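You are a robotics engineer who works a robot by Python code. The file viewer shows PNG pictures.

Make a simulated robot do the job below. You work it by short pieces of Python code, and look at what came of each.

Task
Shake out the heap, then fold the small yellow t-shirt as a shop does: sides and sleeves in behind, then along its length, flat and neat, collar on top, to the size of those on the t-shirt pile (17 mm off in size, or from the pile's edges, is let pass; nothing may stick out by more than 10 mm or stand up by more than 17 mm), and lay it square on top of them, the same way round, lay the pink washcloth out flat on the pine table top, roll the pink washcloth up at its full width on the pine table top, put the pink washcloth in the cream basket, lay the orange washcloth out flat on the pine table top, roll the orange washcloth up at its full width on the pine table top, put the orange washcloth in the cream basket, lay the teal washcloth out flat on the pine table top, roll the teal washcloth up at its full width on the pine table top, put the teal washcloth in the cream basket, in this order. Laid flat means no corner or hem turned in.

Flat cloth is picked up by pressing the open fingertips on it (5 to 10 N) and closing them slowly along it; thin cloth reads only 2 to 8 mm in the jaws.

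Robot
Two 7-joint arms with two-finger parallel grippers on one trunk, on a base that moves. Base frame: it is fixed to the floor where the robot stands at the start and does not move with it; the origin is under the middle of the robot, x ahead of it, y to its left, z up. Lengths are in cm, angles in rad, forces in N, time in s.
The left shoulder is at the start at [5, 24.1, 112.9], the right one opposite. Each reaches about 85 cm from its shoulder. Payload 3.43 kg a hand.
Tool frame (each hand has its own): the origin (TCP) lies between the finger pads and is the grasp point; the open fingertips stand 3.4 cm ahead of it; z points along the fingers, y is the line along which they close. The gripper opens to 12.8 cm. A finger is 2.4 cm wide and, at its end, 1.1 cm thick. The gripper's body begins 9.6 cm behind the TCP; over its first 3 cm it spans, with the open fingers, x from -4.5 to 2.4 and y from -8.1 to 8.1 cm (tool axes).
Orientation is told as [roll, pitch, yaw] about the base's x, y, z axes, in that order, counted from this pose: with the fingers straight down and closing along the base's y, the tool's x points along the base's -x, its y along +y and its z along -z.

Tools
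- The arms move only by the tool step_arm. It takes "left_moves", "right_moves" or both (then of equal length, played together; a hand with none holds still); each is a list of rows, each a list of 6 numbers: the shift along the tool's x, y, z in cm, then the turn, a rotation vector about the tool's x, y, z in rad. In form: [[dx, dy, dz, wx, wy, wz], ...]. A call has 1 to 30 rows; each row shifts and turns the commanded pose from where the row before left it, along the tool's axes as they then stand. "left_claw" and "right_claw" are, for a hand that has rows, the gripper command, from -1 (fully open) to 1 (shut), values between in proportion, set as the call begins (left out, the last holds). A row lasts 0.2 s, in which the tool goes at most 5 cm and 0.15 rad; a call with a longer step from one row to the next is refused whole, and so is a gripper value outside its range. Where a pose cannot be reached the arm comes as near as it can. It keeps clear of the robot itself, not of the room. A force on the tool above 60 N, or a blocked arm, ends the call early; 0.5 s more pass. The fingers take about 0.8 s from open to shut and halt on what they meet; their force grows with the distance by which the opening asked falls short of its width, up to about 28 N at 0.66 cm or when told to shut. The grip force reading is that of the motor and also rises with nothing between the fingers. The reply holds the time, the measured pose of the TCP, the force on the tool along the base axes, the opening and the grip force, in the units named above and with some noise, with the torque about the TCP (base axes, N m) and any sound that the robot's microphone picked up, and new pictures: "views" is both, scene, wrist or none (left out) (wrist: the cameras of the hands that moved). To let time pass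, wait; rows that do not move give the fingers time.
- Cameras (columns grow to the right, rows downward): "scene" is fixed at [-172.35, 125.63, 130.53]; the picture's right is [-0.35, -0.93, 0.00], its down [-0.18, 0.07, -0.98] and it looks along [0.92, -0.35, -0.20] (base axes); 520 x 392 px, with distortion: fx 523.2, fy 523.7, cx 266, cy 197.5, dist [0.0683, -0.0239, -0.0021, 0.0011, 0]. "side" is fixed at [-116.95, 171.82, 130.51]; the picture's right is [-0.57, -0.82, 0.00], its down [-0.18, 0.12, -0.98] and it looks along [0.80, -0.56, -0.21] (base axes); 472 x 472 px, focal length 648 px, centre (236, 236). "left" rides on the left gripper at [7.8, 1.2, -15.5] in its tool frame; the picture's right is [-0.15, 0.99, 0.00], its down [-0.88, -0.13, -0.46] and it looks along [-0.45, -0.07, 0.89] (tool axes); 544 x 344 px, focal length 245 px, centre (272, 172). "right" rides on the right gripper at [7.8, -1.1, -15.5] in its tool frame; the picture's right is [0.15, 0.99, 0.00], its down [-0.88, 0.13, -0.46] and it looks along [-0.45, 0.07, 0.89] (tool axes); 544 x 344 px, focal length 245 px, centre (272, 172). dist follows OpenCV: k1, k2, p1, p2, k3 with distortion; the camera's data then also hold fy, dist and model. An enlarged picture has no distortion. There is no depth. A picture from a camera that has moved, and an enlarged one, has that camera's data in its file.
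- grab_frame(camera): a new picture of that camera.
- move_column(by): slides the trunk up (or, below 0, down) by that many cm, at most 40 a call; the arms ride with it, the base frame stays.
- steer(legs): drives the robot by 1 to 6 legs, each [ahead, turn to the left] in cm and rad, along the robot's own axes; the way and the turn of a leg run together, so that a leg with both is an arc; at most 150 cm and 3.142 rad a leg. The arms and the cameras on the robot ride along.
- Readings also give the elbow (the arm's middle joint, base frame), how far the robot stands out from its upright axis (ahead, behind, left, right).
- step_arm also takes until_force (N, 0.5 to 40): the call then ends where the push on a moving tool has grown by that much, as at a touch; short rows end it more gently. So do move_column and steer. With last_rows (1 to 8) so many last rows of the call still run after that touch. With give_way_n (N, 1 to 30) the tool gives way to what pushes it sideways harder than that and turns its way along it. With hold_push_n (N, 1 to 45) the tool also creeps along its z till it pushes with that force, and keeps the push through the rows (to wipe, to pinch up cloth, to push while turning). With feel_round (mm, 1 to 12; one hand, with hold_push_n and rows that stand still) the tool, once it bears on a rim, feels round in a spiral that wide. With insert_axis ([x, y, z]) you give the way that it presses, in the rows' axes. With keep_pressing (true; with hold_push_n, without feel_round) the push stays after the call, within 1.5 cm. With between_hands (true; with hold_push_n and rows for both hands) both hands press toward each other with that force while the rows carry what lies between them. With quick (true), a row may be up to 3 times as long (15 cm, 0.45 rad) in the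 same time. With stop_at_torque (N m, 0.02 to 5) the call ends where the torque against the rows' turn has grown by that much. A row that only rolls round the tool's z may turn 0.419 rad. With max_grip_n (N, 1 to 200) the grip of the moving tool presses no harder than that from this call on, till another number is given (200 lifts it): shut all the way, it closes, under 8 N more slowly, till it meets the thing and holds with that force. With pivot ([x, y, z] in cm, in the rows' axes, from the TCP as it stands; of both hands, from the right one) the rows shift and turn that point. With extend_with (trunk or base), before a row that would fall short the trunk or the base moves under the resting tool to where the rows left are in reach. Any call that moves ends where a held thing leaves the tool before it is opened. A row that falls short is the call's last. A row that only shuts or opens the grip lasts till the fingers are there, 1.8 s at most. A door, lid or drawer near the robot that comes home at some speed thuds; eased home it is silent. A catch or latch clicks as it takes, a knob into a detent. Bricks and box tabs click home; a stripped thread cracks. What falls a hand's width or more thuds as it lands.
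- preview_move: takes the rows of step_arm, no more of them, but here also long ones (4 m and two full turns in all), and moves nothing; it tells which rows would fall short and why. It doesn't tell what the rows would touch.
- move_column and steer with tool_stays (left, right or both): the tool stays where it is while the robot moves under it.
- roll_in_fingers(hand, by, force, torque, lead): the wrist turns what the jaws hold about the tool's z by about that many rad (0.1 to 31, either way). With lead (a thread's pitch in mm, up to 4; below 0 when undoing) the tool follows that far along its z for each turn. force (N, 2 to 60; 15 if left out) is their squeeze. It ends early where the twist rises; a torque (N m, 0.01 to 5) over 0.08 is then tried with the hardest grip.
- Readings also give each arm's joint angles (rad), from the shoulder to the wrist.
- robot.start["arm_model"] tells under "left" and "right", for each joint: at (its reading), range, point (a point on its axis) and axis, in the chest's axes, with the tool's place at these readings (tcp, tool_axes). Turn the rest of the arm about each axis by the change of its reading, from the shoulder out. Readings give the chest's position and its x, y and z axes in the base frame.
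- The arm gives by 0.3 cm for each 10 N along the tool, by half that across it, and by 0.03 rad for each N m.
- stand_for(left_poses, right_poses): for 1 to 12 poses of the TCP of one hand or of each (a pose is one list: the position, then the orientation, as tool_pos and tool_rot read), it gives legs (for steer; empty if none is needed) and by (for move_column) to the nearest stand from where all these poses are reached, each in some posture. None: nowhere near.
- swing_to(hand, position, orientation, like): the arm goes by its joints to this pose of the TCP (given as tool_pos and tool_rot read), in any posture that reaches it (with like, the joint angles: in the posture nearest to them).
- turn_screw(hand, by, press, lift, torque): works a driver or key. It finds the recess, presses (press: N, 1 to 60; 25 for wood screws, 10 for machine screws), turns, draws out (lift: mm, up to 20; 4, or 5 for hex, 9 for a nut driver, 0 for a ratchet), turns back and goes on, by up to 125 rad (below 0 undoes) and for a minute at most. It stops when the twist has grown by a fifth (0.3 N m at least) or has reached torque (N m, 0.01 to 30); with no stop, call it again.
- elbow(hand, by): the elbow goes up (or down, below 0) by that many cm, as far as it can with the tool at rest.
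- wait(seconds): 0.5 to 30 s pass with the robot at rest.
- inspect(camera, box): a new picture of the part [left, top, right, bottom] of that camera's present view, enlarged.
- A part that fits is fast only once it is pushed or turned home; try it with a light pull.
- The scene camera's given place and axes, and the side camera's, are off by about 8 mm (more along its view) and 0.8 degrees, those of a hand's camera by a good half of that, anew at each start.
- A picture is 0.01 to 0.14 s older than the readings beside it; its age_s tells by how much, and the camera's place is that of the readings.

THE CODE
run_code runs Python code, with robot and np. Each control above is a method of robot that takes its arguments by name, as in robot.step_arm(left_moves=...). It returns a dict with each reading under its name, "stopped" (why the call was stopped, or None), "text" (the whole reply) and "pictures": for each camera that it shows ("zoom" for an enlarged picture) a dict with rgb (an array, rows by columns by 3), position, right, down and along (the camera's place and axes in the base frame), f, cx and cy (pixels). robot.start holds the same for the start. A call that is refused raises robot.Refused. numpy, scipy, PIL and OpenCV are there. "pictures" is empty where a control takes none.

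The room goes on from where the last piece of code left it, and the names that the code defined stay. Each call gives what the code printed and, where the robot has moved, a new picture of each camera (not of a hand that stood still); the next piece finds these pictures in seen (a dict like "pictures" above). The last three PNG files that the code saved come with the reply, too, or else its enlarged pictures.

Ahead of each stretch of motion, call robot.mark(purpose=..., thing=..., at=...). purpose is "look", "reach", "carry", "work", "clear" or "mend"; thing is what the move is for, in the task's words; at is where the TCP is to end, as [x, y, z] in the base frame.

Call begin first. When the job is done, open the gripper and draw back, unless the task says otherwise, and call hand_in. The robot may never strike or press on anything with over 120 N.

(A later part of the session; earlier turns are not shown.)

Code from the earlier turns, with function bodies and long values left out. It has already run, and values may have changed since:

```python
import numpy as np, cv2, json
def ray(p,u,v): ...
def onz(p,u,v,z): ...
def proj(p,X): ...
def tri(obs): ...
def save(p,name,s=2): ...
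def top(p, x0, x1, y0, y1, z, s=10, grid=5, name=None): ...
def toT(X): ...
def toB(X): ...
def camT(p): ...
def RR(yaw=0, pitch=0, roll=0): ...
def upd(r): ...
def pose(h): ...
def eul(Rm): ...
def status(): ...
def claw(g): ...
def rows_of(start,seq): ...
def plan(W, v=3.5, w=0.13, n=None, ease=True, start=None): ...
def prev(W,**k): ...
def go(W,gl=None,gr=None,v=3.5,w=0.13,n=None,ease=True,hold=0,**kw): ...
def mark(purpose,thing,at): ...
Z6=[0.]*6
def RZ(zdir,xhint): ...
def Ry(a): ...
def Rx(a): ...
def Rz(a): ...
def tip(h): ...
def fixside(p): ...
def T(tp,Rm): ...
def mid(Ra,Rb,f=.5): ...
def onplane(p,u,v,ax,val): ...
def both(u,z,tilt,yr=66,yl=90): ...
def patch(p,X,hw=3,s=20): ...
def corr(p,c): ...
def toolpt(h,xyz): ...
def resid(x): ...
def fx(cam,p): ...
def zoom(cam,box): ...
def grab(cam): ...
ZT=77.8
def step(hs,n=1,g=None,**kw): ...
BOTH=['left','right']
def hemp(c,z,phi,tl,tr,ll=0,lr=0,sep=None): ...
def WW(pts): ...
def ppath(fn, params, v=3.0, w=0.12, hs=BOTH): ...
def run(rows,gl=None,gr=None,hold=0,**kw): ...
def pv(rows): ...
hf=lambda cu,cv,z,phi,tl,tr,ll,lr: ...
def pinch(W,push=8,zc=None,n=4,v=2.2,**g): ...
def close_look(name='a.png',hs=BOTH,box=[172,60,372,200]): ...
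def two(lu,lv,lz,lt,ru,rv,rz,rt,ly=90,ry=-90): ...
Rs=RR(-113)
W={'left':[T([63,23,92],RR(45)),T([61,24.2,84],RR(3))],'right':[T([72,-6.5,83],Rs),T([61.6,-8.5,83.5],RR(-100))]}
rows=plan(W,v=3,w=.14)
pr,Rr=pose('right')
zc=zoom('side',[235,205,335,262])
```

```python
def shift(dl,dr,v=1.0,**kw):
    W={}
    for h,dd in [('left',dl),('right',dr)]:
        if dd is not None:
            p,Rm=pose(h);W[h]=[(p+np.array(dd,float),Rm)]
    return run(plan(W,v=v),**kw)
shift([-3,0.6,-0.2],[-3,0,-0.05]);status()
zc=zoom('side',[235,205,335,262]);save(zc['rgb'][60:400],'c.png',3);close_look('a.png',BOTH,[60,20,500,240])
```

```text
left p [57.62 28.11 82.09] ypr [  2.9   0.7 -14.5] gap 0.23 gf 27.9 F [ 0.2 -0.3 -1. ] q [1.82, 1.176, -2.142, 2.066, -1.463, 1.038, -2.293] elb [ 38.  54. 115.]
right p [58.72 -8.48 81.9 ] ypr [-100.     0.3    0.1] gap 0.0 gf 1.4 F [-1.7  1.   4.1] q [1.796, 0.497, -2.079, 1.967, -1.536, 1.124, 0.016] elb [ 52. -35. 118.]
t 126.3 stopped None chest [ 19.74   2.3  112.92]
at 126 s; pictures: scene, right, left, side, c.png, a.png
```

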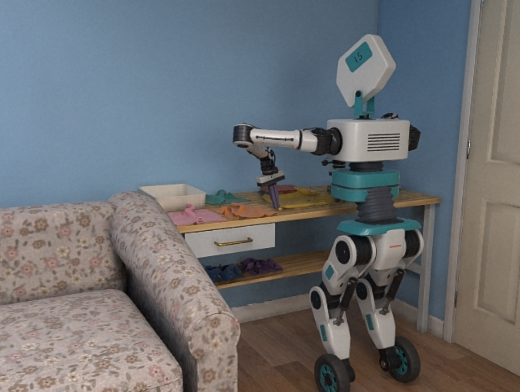

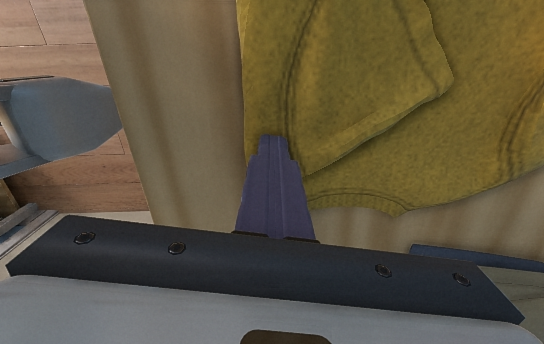

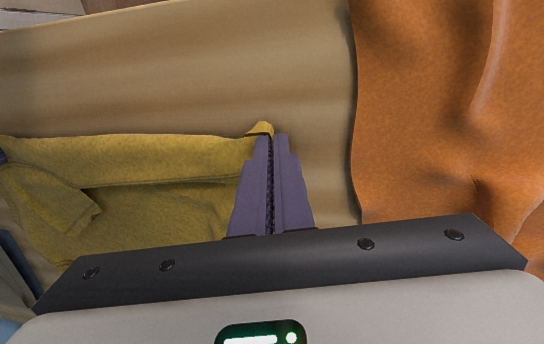

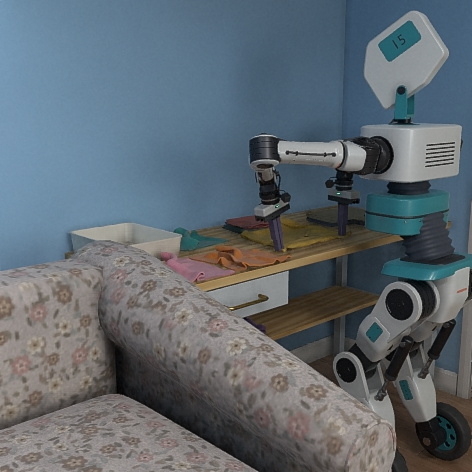

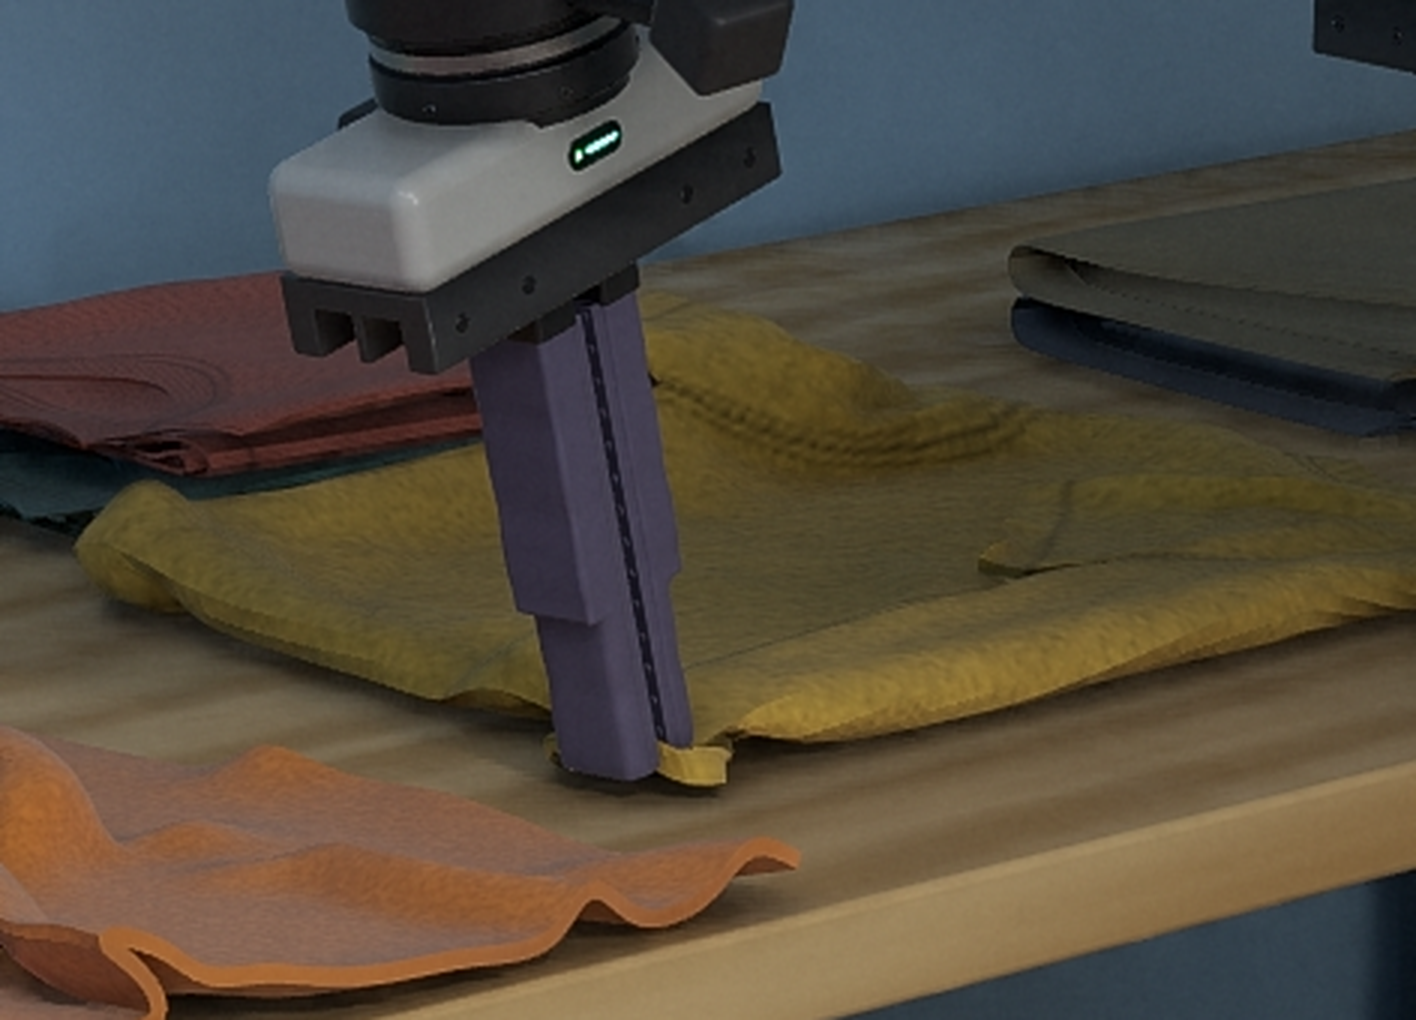

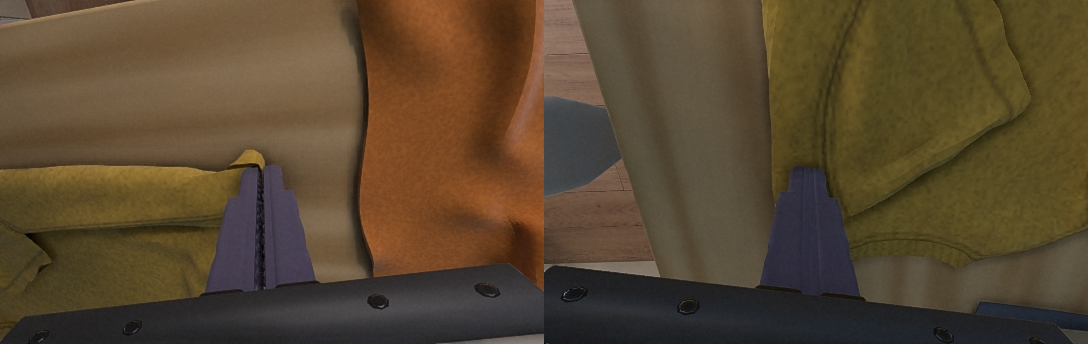

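```python
def maps(z=ZT+1,x0=46,x1=90,y0=-20,y1=32,s=20):
    g={h:grab(h) for h in BOTH}
    top(g['left'],x0,x1,y0,y1,z,s=s,name='a.png');top(g['right'],x0,x1,y0,y1,z,s=s,name='b.png');return g
maps();
```

```text
at 126 s; pictures: a.png, b.png
```

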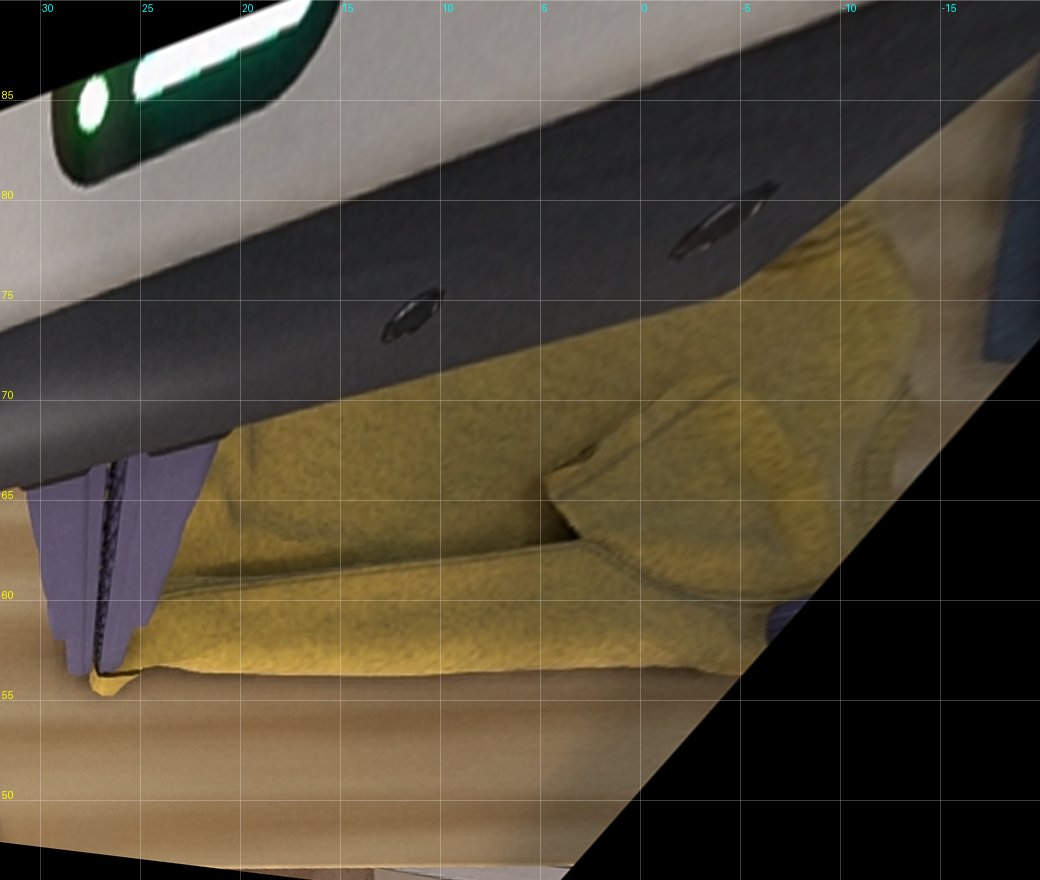

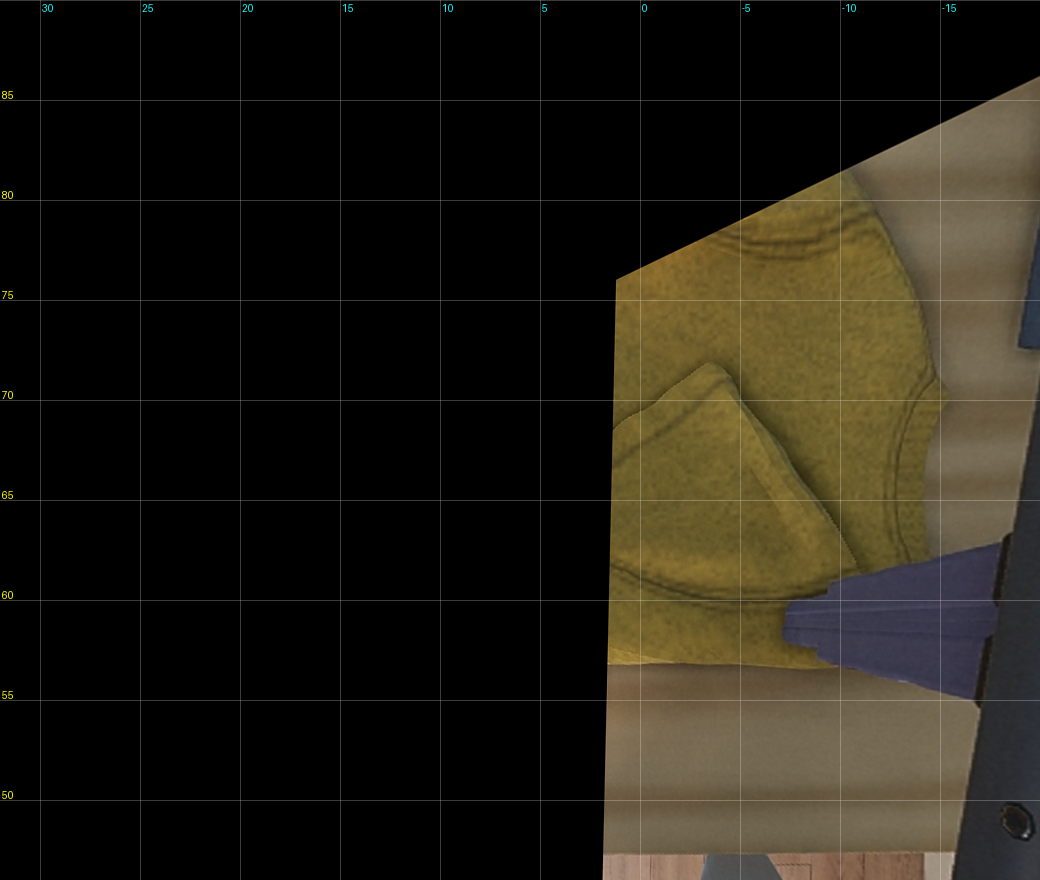

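```python
shift([-7.5,0,0],[-7.3,0,0],v=1.3);status()
maps();zc=zoom('side',[245,205,365,275]);save(zc['rgb'][60:400],'c.png',3)
```

```text
left p [50.09 28.15 82.08] ypr [  2.9   0.7 -14.5] gap 0.23 gf 28.2 F [ 2.1  0.3 -2. ] q [1.82, 1.382, -2.168, 2.334, -1.625, 1.082, -2.182] elb [ 32.  57. 114.]
right p [51.47 -8.48 81.91] ypr [-100.     0.2    0.2] gap 0.0 gf 1.4 F [-1.3  0.5  4.3] q [1.824, 0.51, -2.112, 2.222, -1.648, 1.107, 0.276] elb [ 52. -35. 119.]
t 128.3 stopped None chest [ 19.73   2.3  113.  ]
at 128 s; pictures: scene, right, left, side, a.png, b.png, c.png
```

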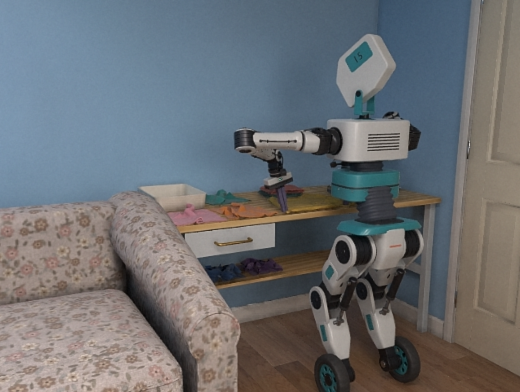

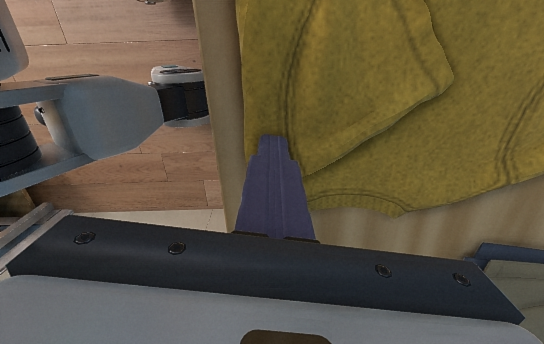

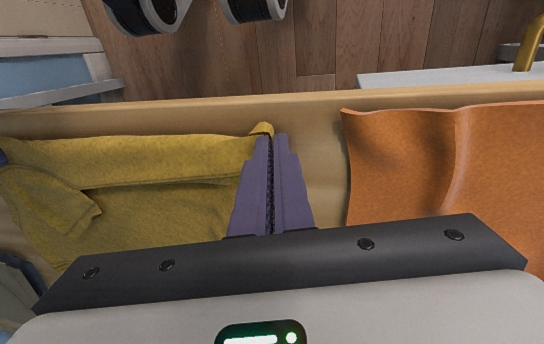

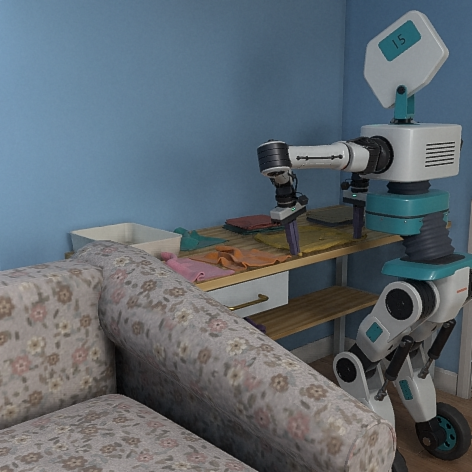

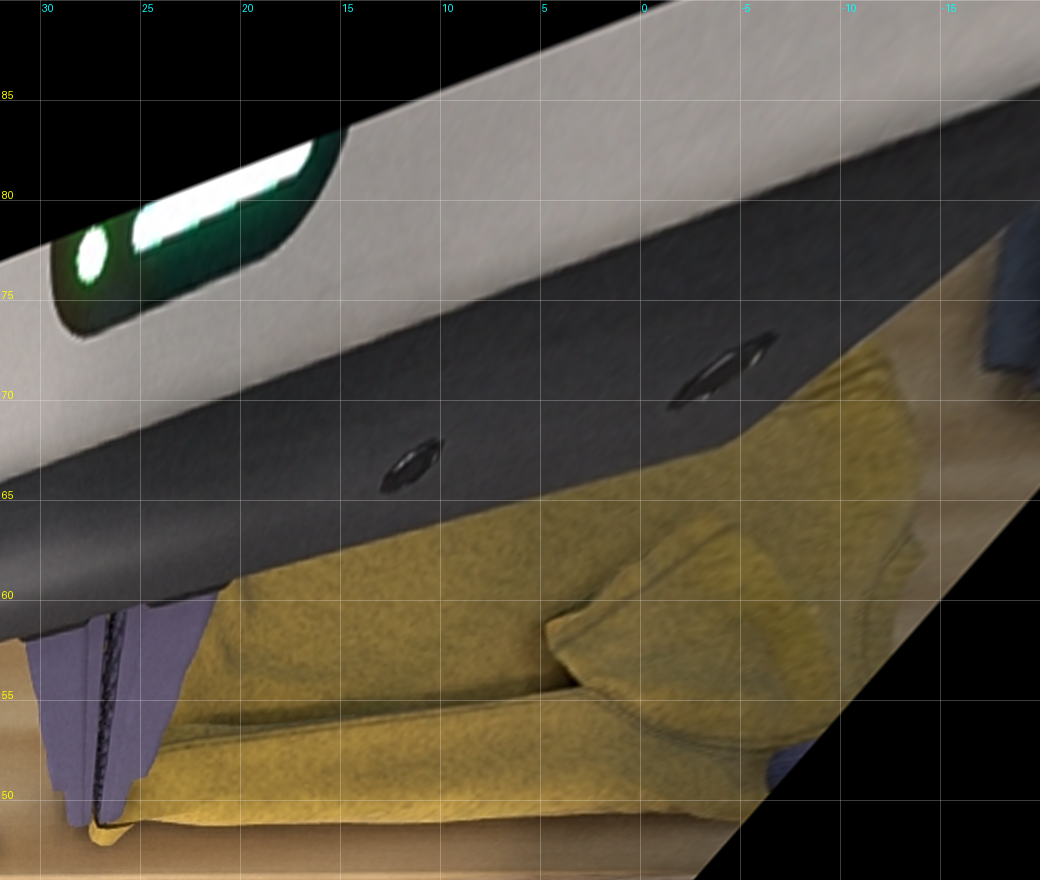

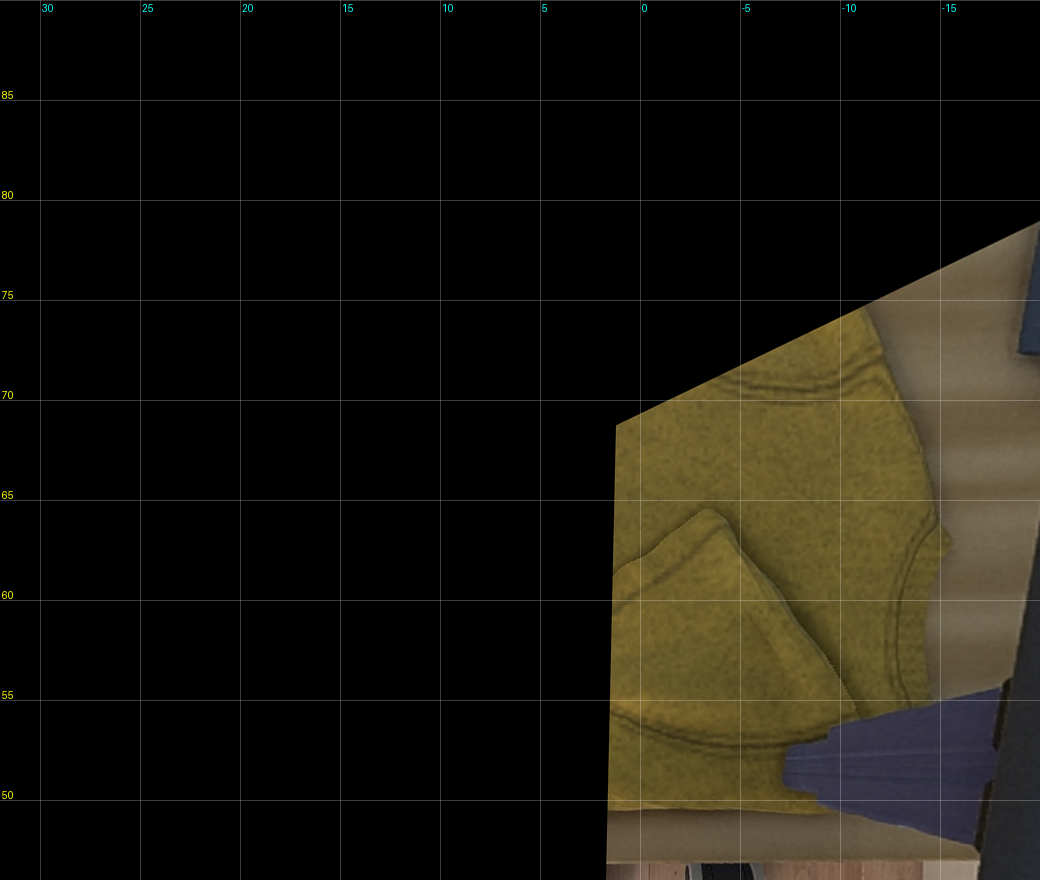

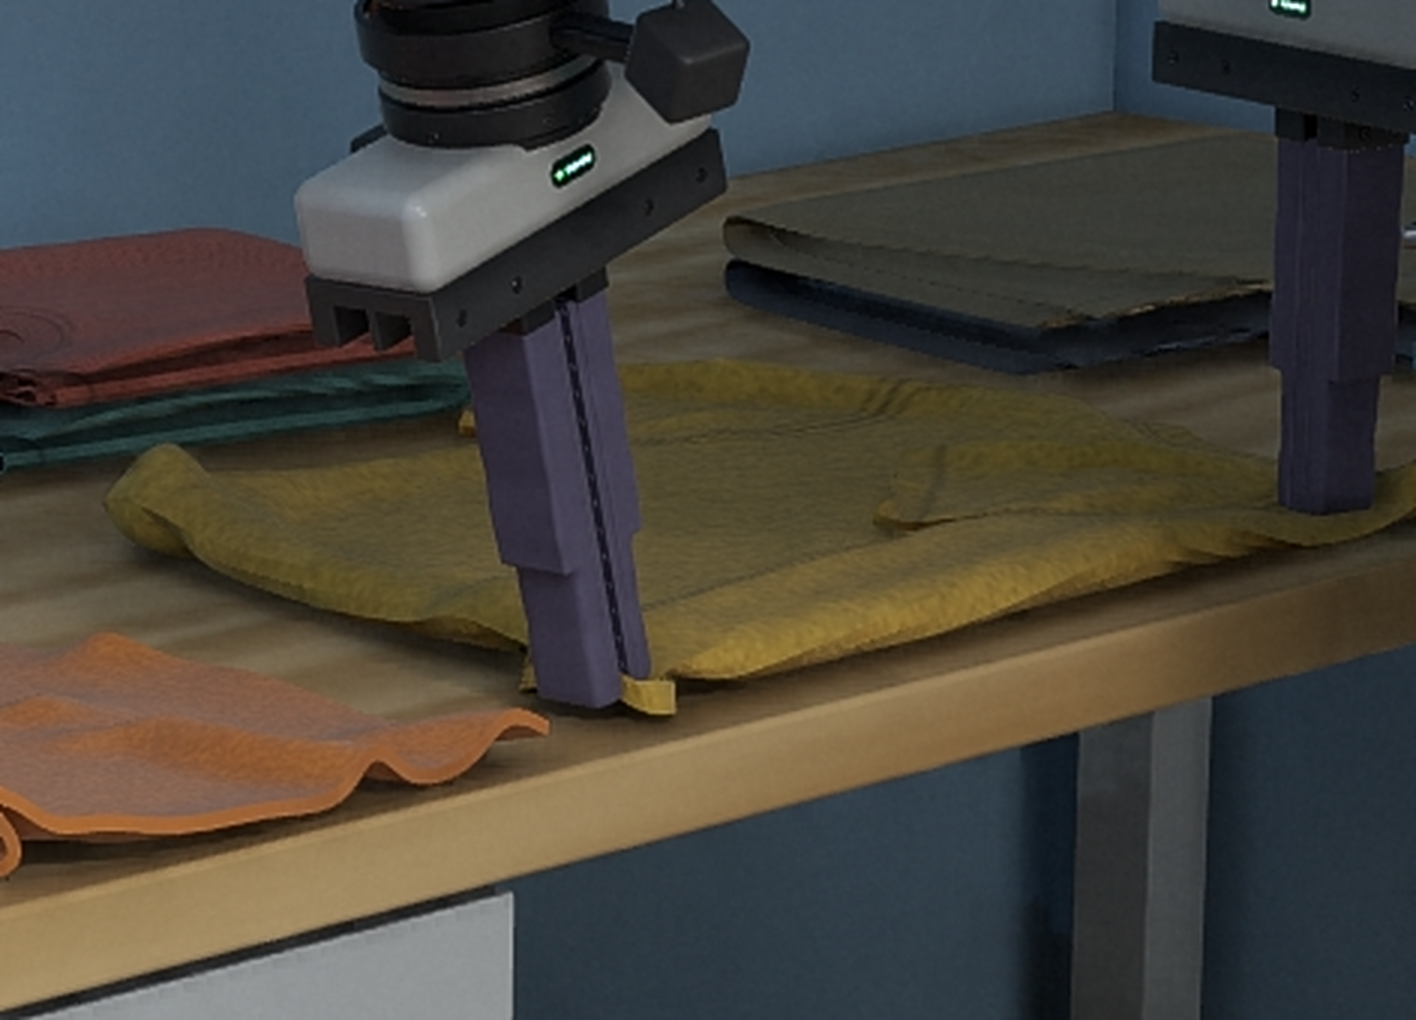

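```python
mark('clear','yellow t-shirt',[64,21,103])
step(['left'],1,g=2.2)
pl,Rl=pose('left');pr,Rr=pose('right')
W={'left':[(pl+[0,1.5,4.5],Rl),([63,22,103],RR(90))],'right':[(pr+[0,0,5],Rr),([68,-6,103],RR(-90))]}
rows=plan(W,v=3,w=.14)
if pv(rows):
    run(rows,gr=4);status()
    gl_,gr_=zoom('left',[150,0,460,196]),zoom('right',[110,0,420,196])
    top(gl_,46,86,-20,32,ZT+.8,s=22,name='a.png');top(gr_,46,86,-20,32,ZT+.8,s=22,name='b.png')
    zs=zoom('side',[245,205,365,275]);save(zs['rgb'][60:400],'c.png',3)
```

```text
15 rows: every row is in reach
left p [ 63.02  22.05 102.97] ypr [90.   0.4  0.1] gap 2.23 gf 0.0 F [-2.5  1.6 -0.5] q [2.143, 0.756, -1.873, 1.808, -1.145, 1.576, -0.581] elb [ 45.  46. 126.]
right p [ 68.    -6.   102.76] ypr [-90.1   0.1  -0.1] gap 3.99 gf 0.0 F [-3.3  0.   1.6] q [2.026, 0.37, -1.794, 1.47, -1.143, 1.566, -0.517] elb [ 52. -31. 126.]
t 132.7 stopped None chest [ 19.76   2.31 113.02]
at 133 s; pictures: scene, right, left, side, a.png, b.png, c.png
```

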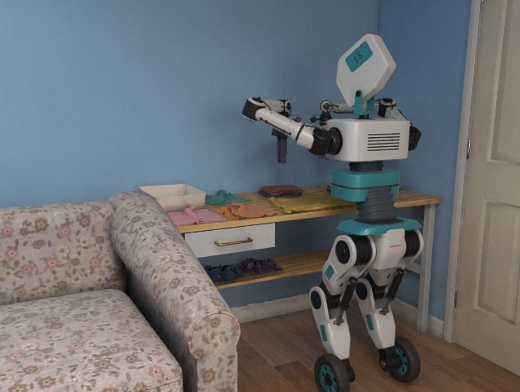

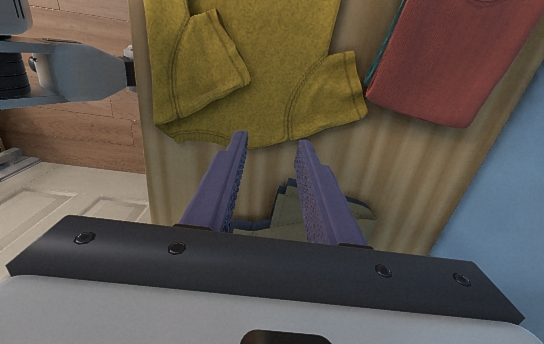

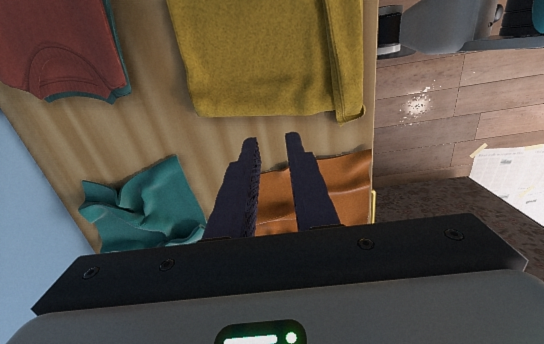

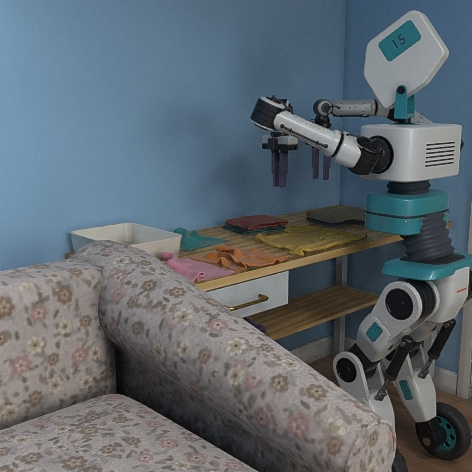

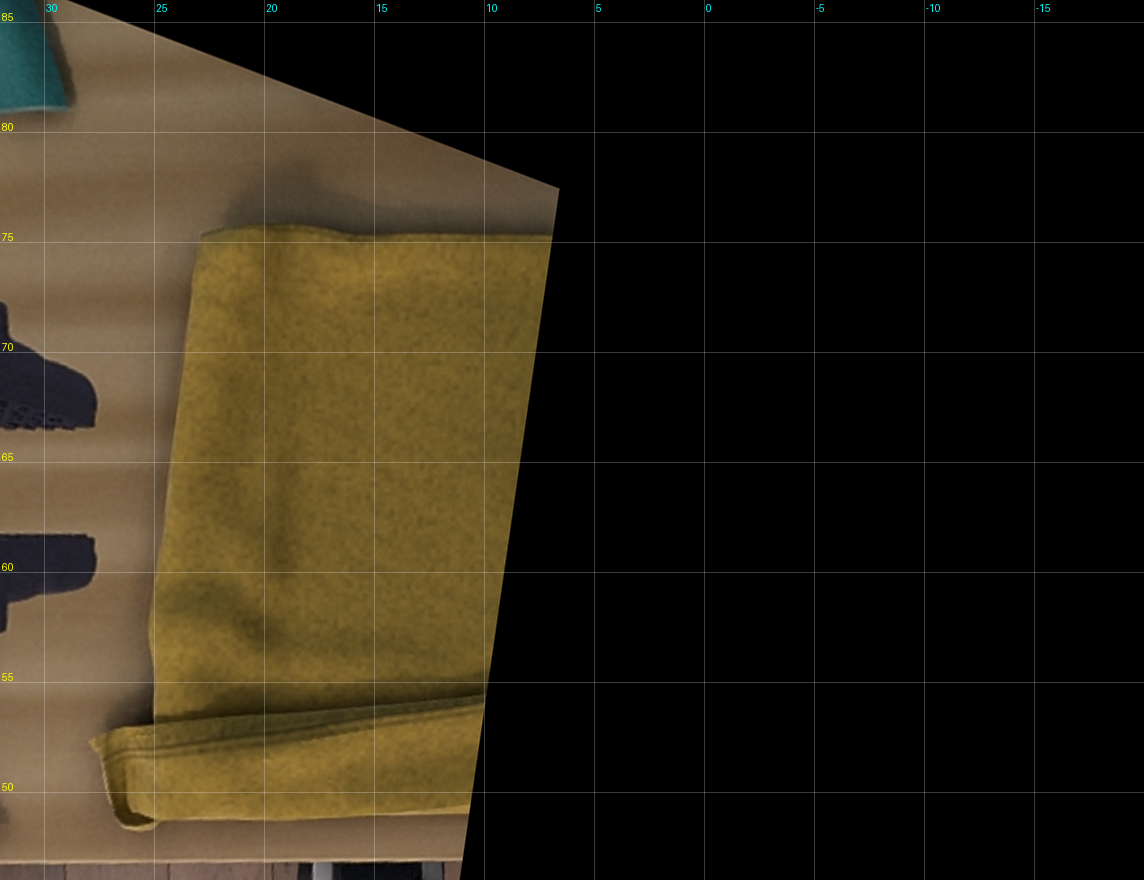

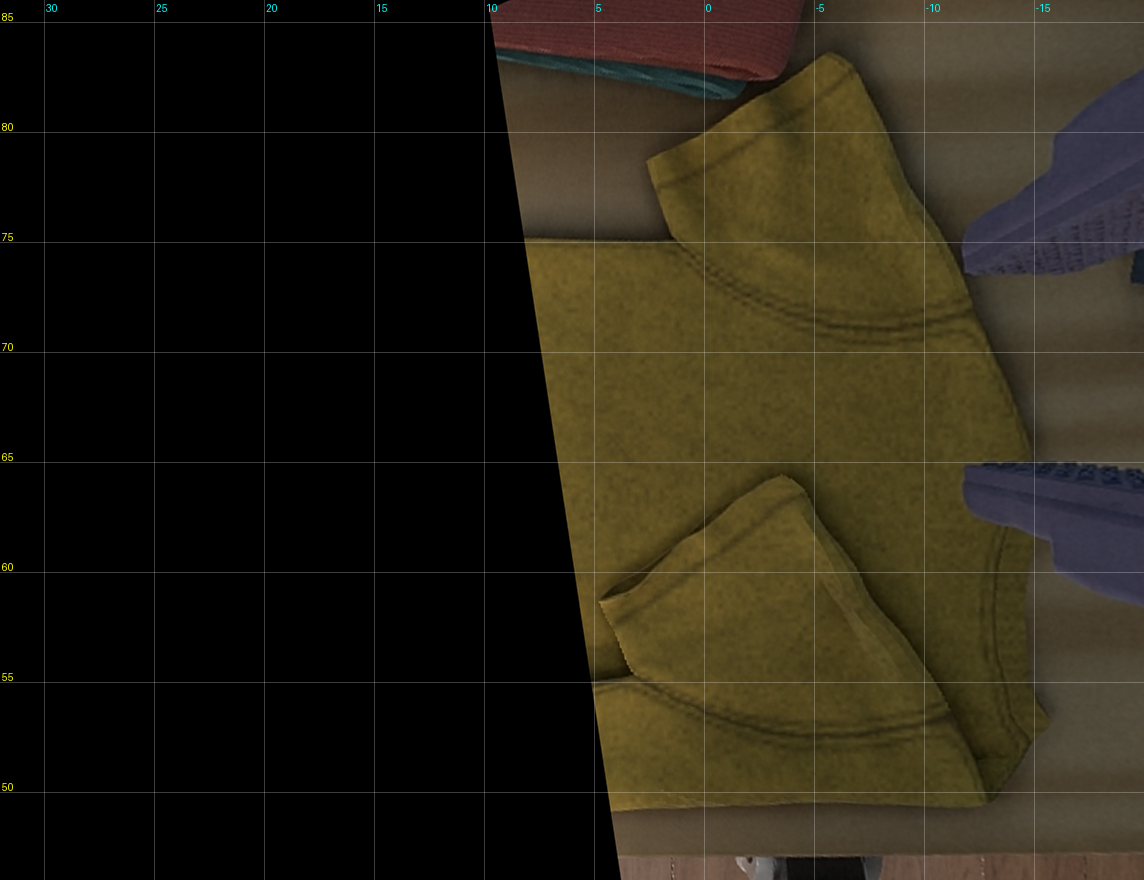

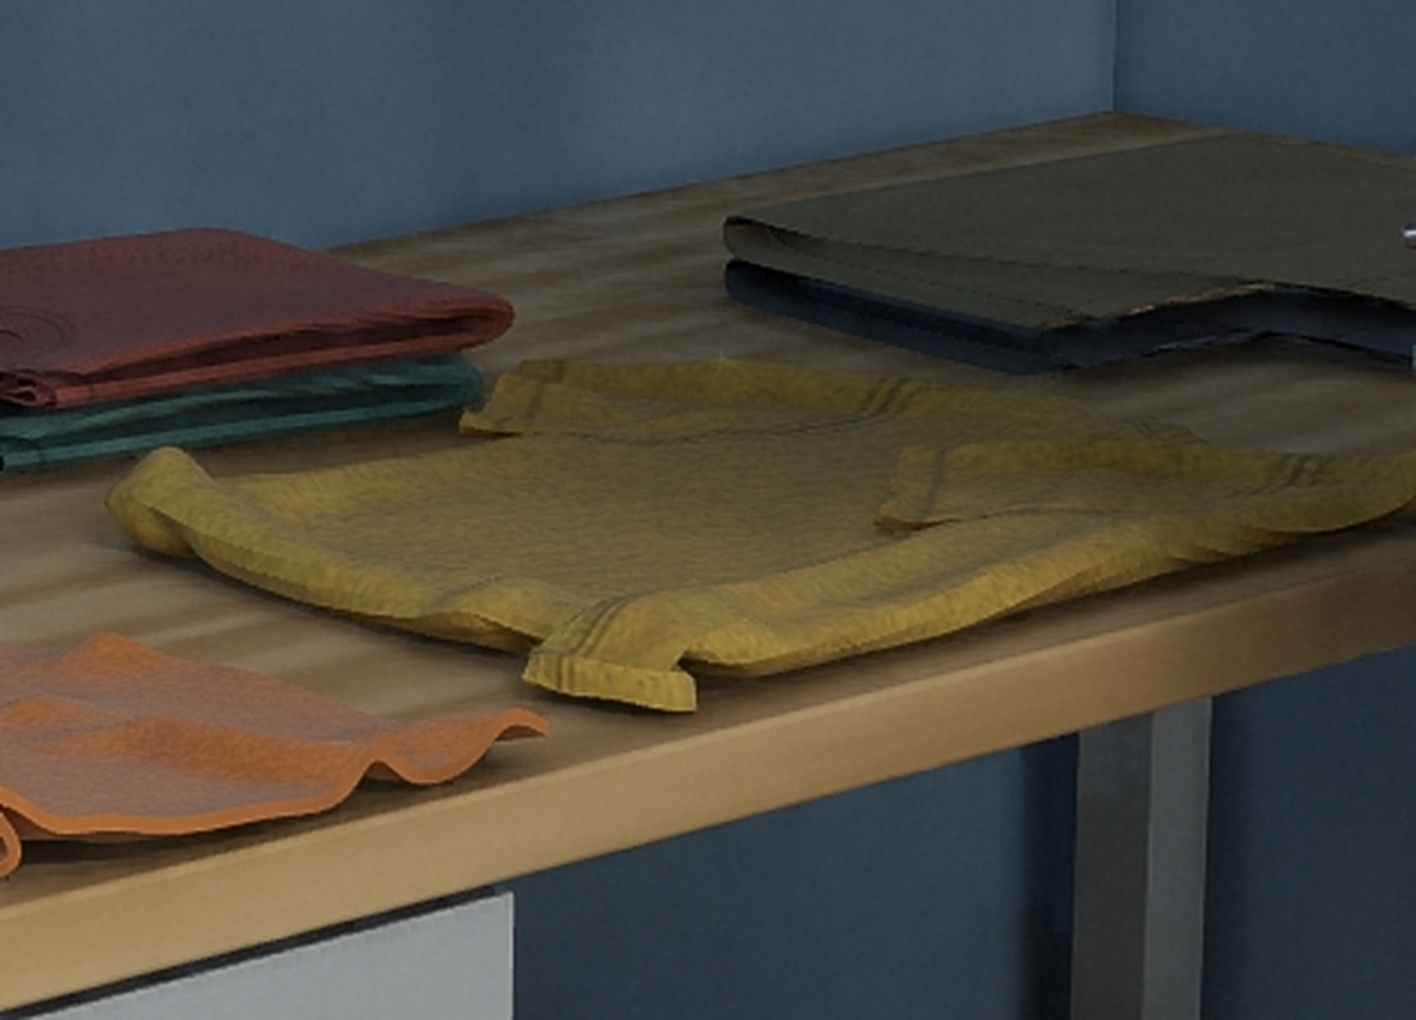

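```python
W={'left':[T([74.5,20.3,84.5],RR(112))],'right':[T([78.3,1.0,84.5],RR(-62))]}
rows=plan(W,v=3)
if pv(rows):
    mark('reach','yellow t-shirt',[74.5,20.3,81.6]);run(rows,gl=3.6,gr=2.8);status()
    zl=zoom('left',[170,30,370,190]);zr=zoom('right',[170,30,370,190])
    top(zl,64,84,10,30,ZT+1.5,s=35,name='a.png',grid=2);top(zr,68,88,-10,10,ZT+.6,s=35,name='b.png',grid=2)
    zs=zoom('side',[240,205,310,250]);save(zs['rgb'][60:400],'c.png',3)
```

```text
8 rows: every row is in reach
left p [74.51 20.32 87.93] ypr [112.   -0.5  -0.1] gap 3.63 gf 0.1 F [-1.6  0.9  0.3] q [1.82, 0.476, -2.032, 1.346, -1.271, 1.302, -0.414] elb [ 53.  39. 119.]
right p [78.41  0.98 87.85] ypr [-61.9  -0.1  -0.4] gap 2.81 gf 0.0 F [-2.4  0.3  2.6] q [1.644, -0.061, -1.841, 0.721, -1.314, 1.454, -1.304] elb [ 56. -18. 115.]
t 134.7 stopped None chest [ 19.76   2.3  112.95]
at 135 s; pictures: scene, right, left, side, a.png, b.png, c.png
```

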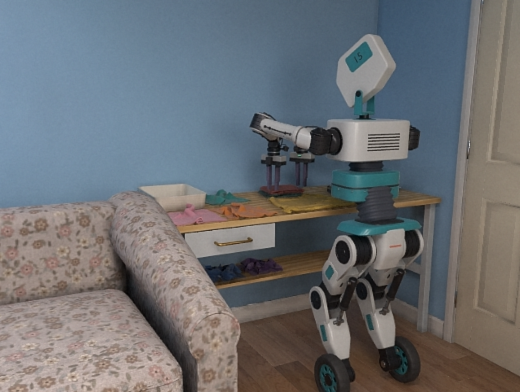

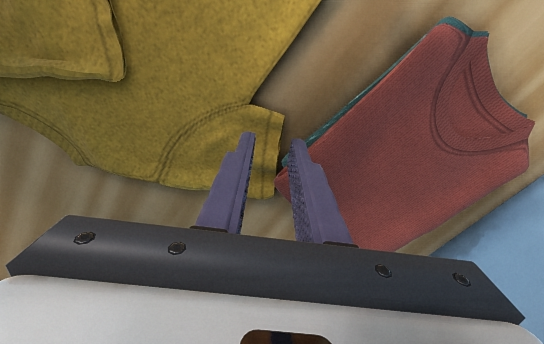

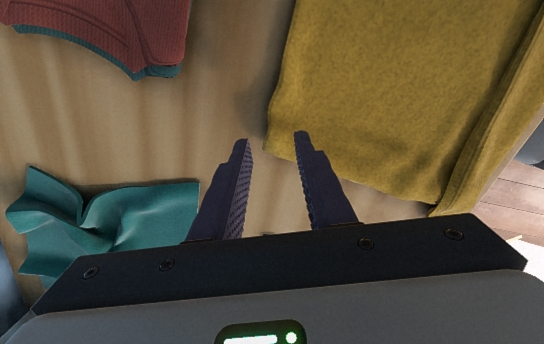

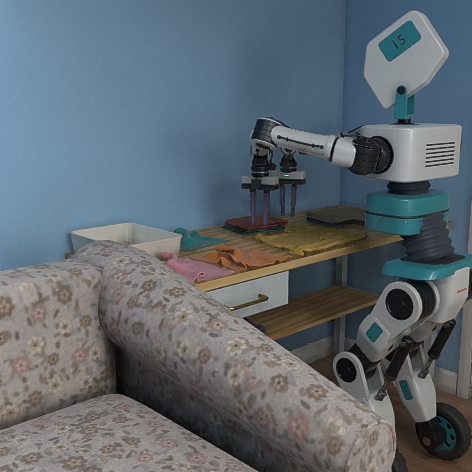

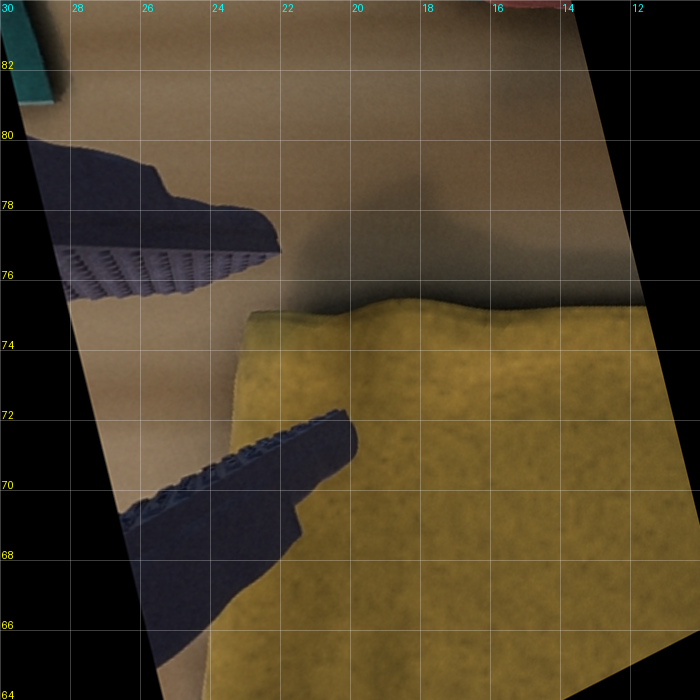

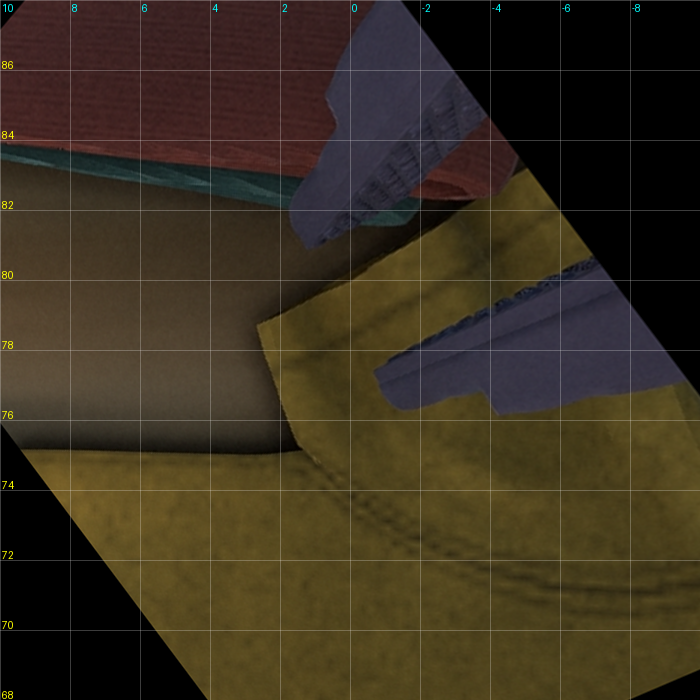

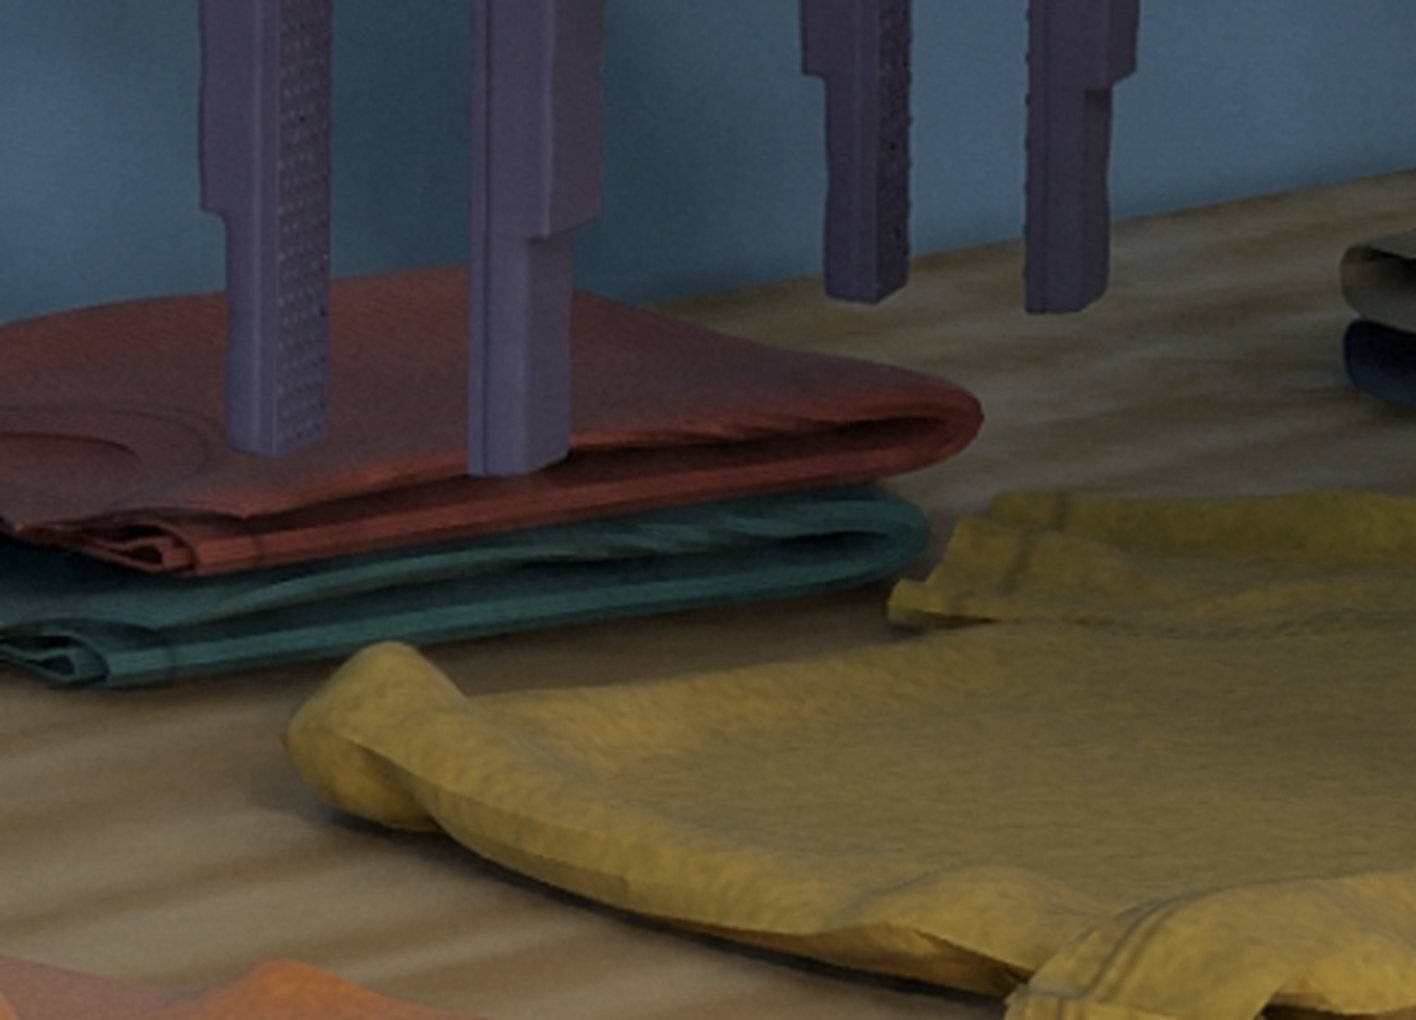

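```python
mark('work','yellow t-shirt',[74.5,20.2,81.8])
pinch({'left':[T([74.6,20.2,79.0],RR(110))],'right':[T([78.45,0.9,78.75],RR(-62))]},push=7)
status();maps(ZT+.8,46,86)
zs=zoom('side',[245,205,365,275]);save(zs['rgb'][60:400],'c.png',3)
```

```text
["left joints allow a turn about the tool's z of: [2.443, -3.491]", "right joints allow a turn about the tool's z of: [4.363, -1.571]"]
pressed {'left': (array([74.66, 20.17, 78.32]), 7.3), 'right': (array([78.34,  0.96, 78.12]), 7.7)}
closed {'left': (array([74.59, 20.05, 78.33]), 7.1, 0.29), 'right': (array([78.33,  0.89, 78.11]), 7.2, 0.34)}
left p [74.6  20.08 81.73] ypr [110.1   0.4   0.3] gap 0.29 gf 28.4 F [-2.  -0.1  7.1] q [1.696, 0.457, -2.047, 1.3, -1.326, 1.199, -0.454] elb [ 53.  39. 116.]
right p [78.32  0.9  81.51] ypr [-61.9  -0.1   0.2] gap 0.34 gf 28.0 F [-2.6  0.3  7.2] q [1.532, -0.072, -1.874, 0.695, -1.363, 1.347, -1.309] elb [ 55. -18. 111.]
t 140.5 stopped None chest [ 19.65   2.27 112.95]
at 141 s; pictures: scene, right, left, side, a.png, b.png, c.png
```

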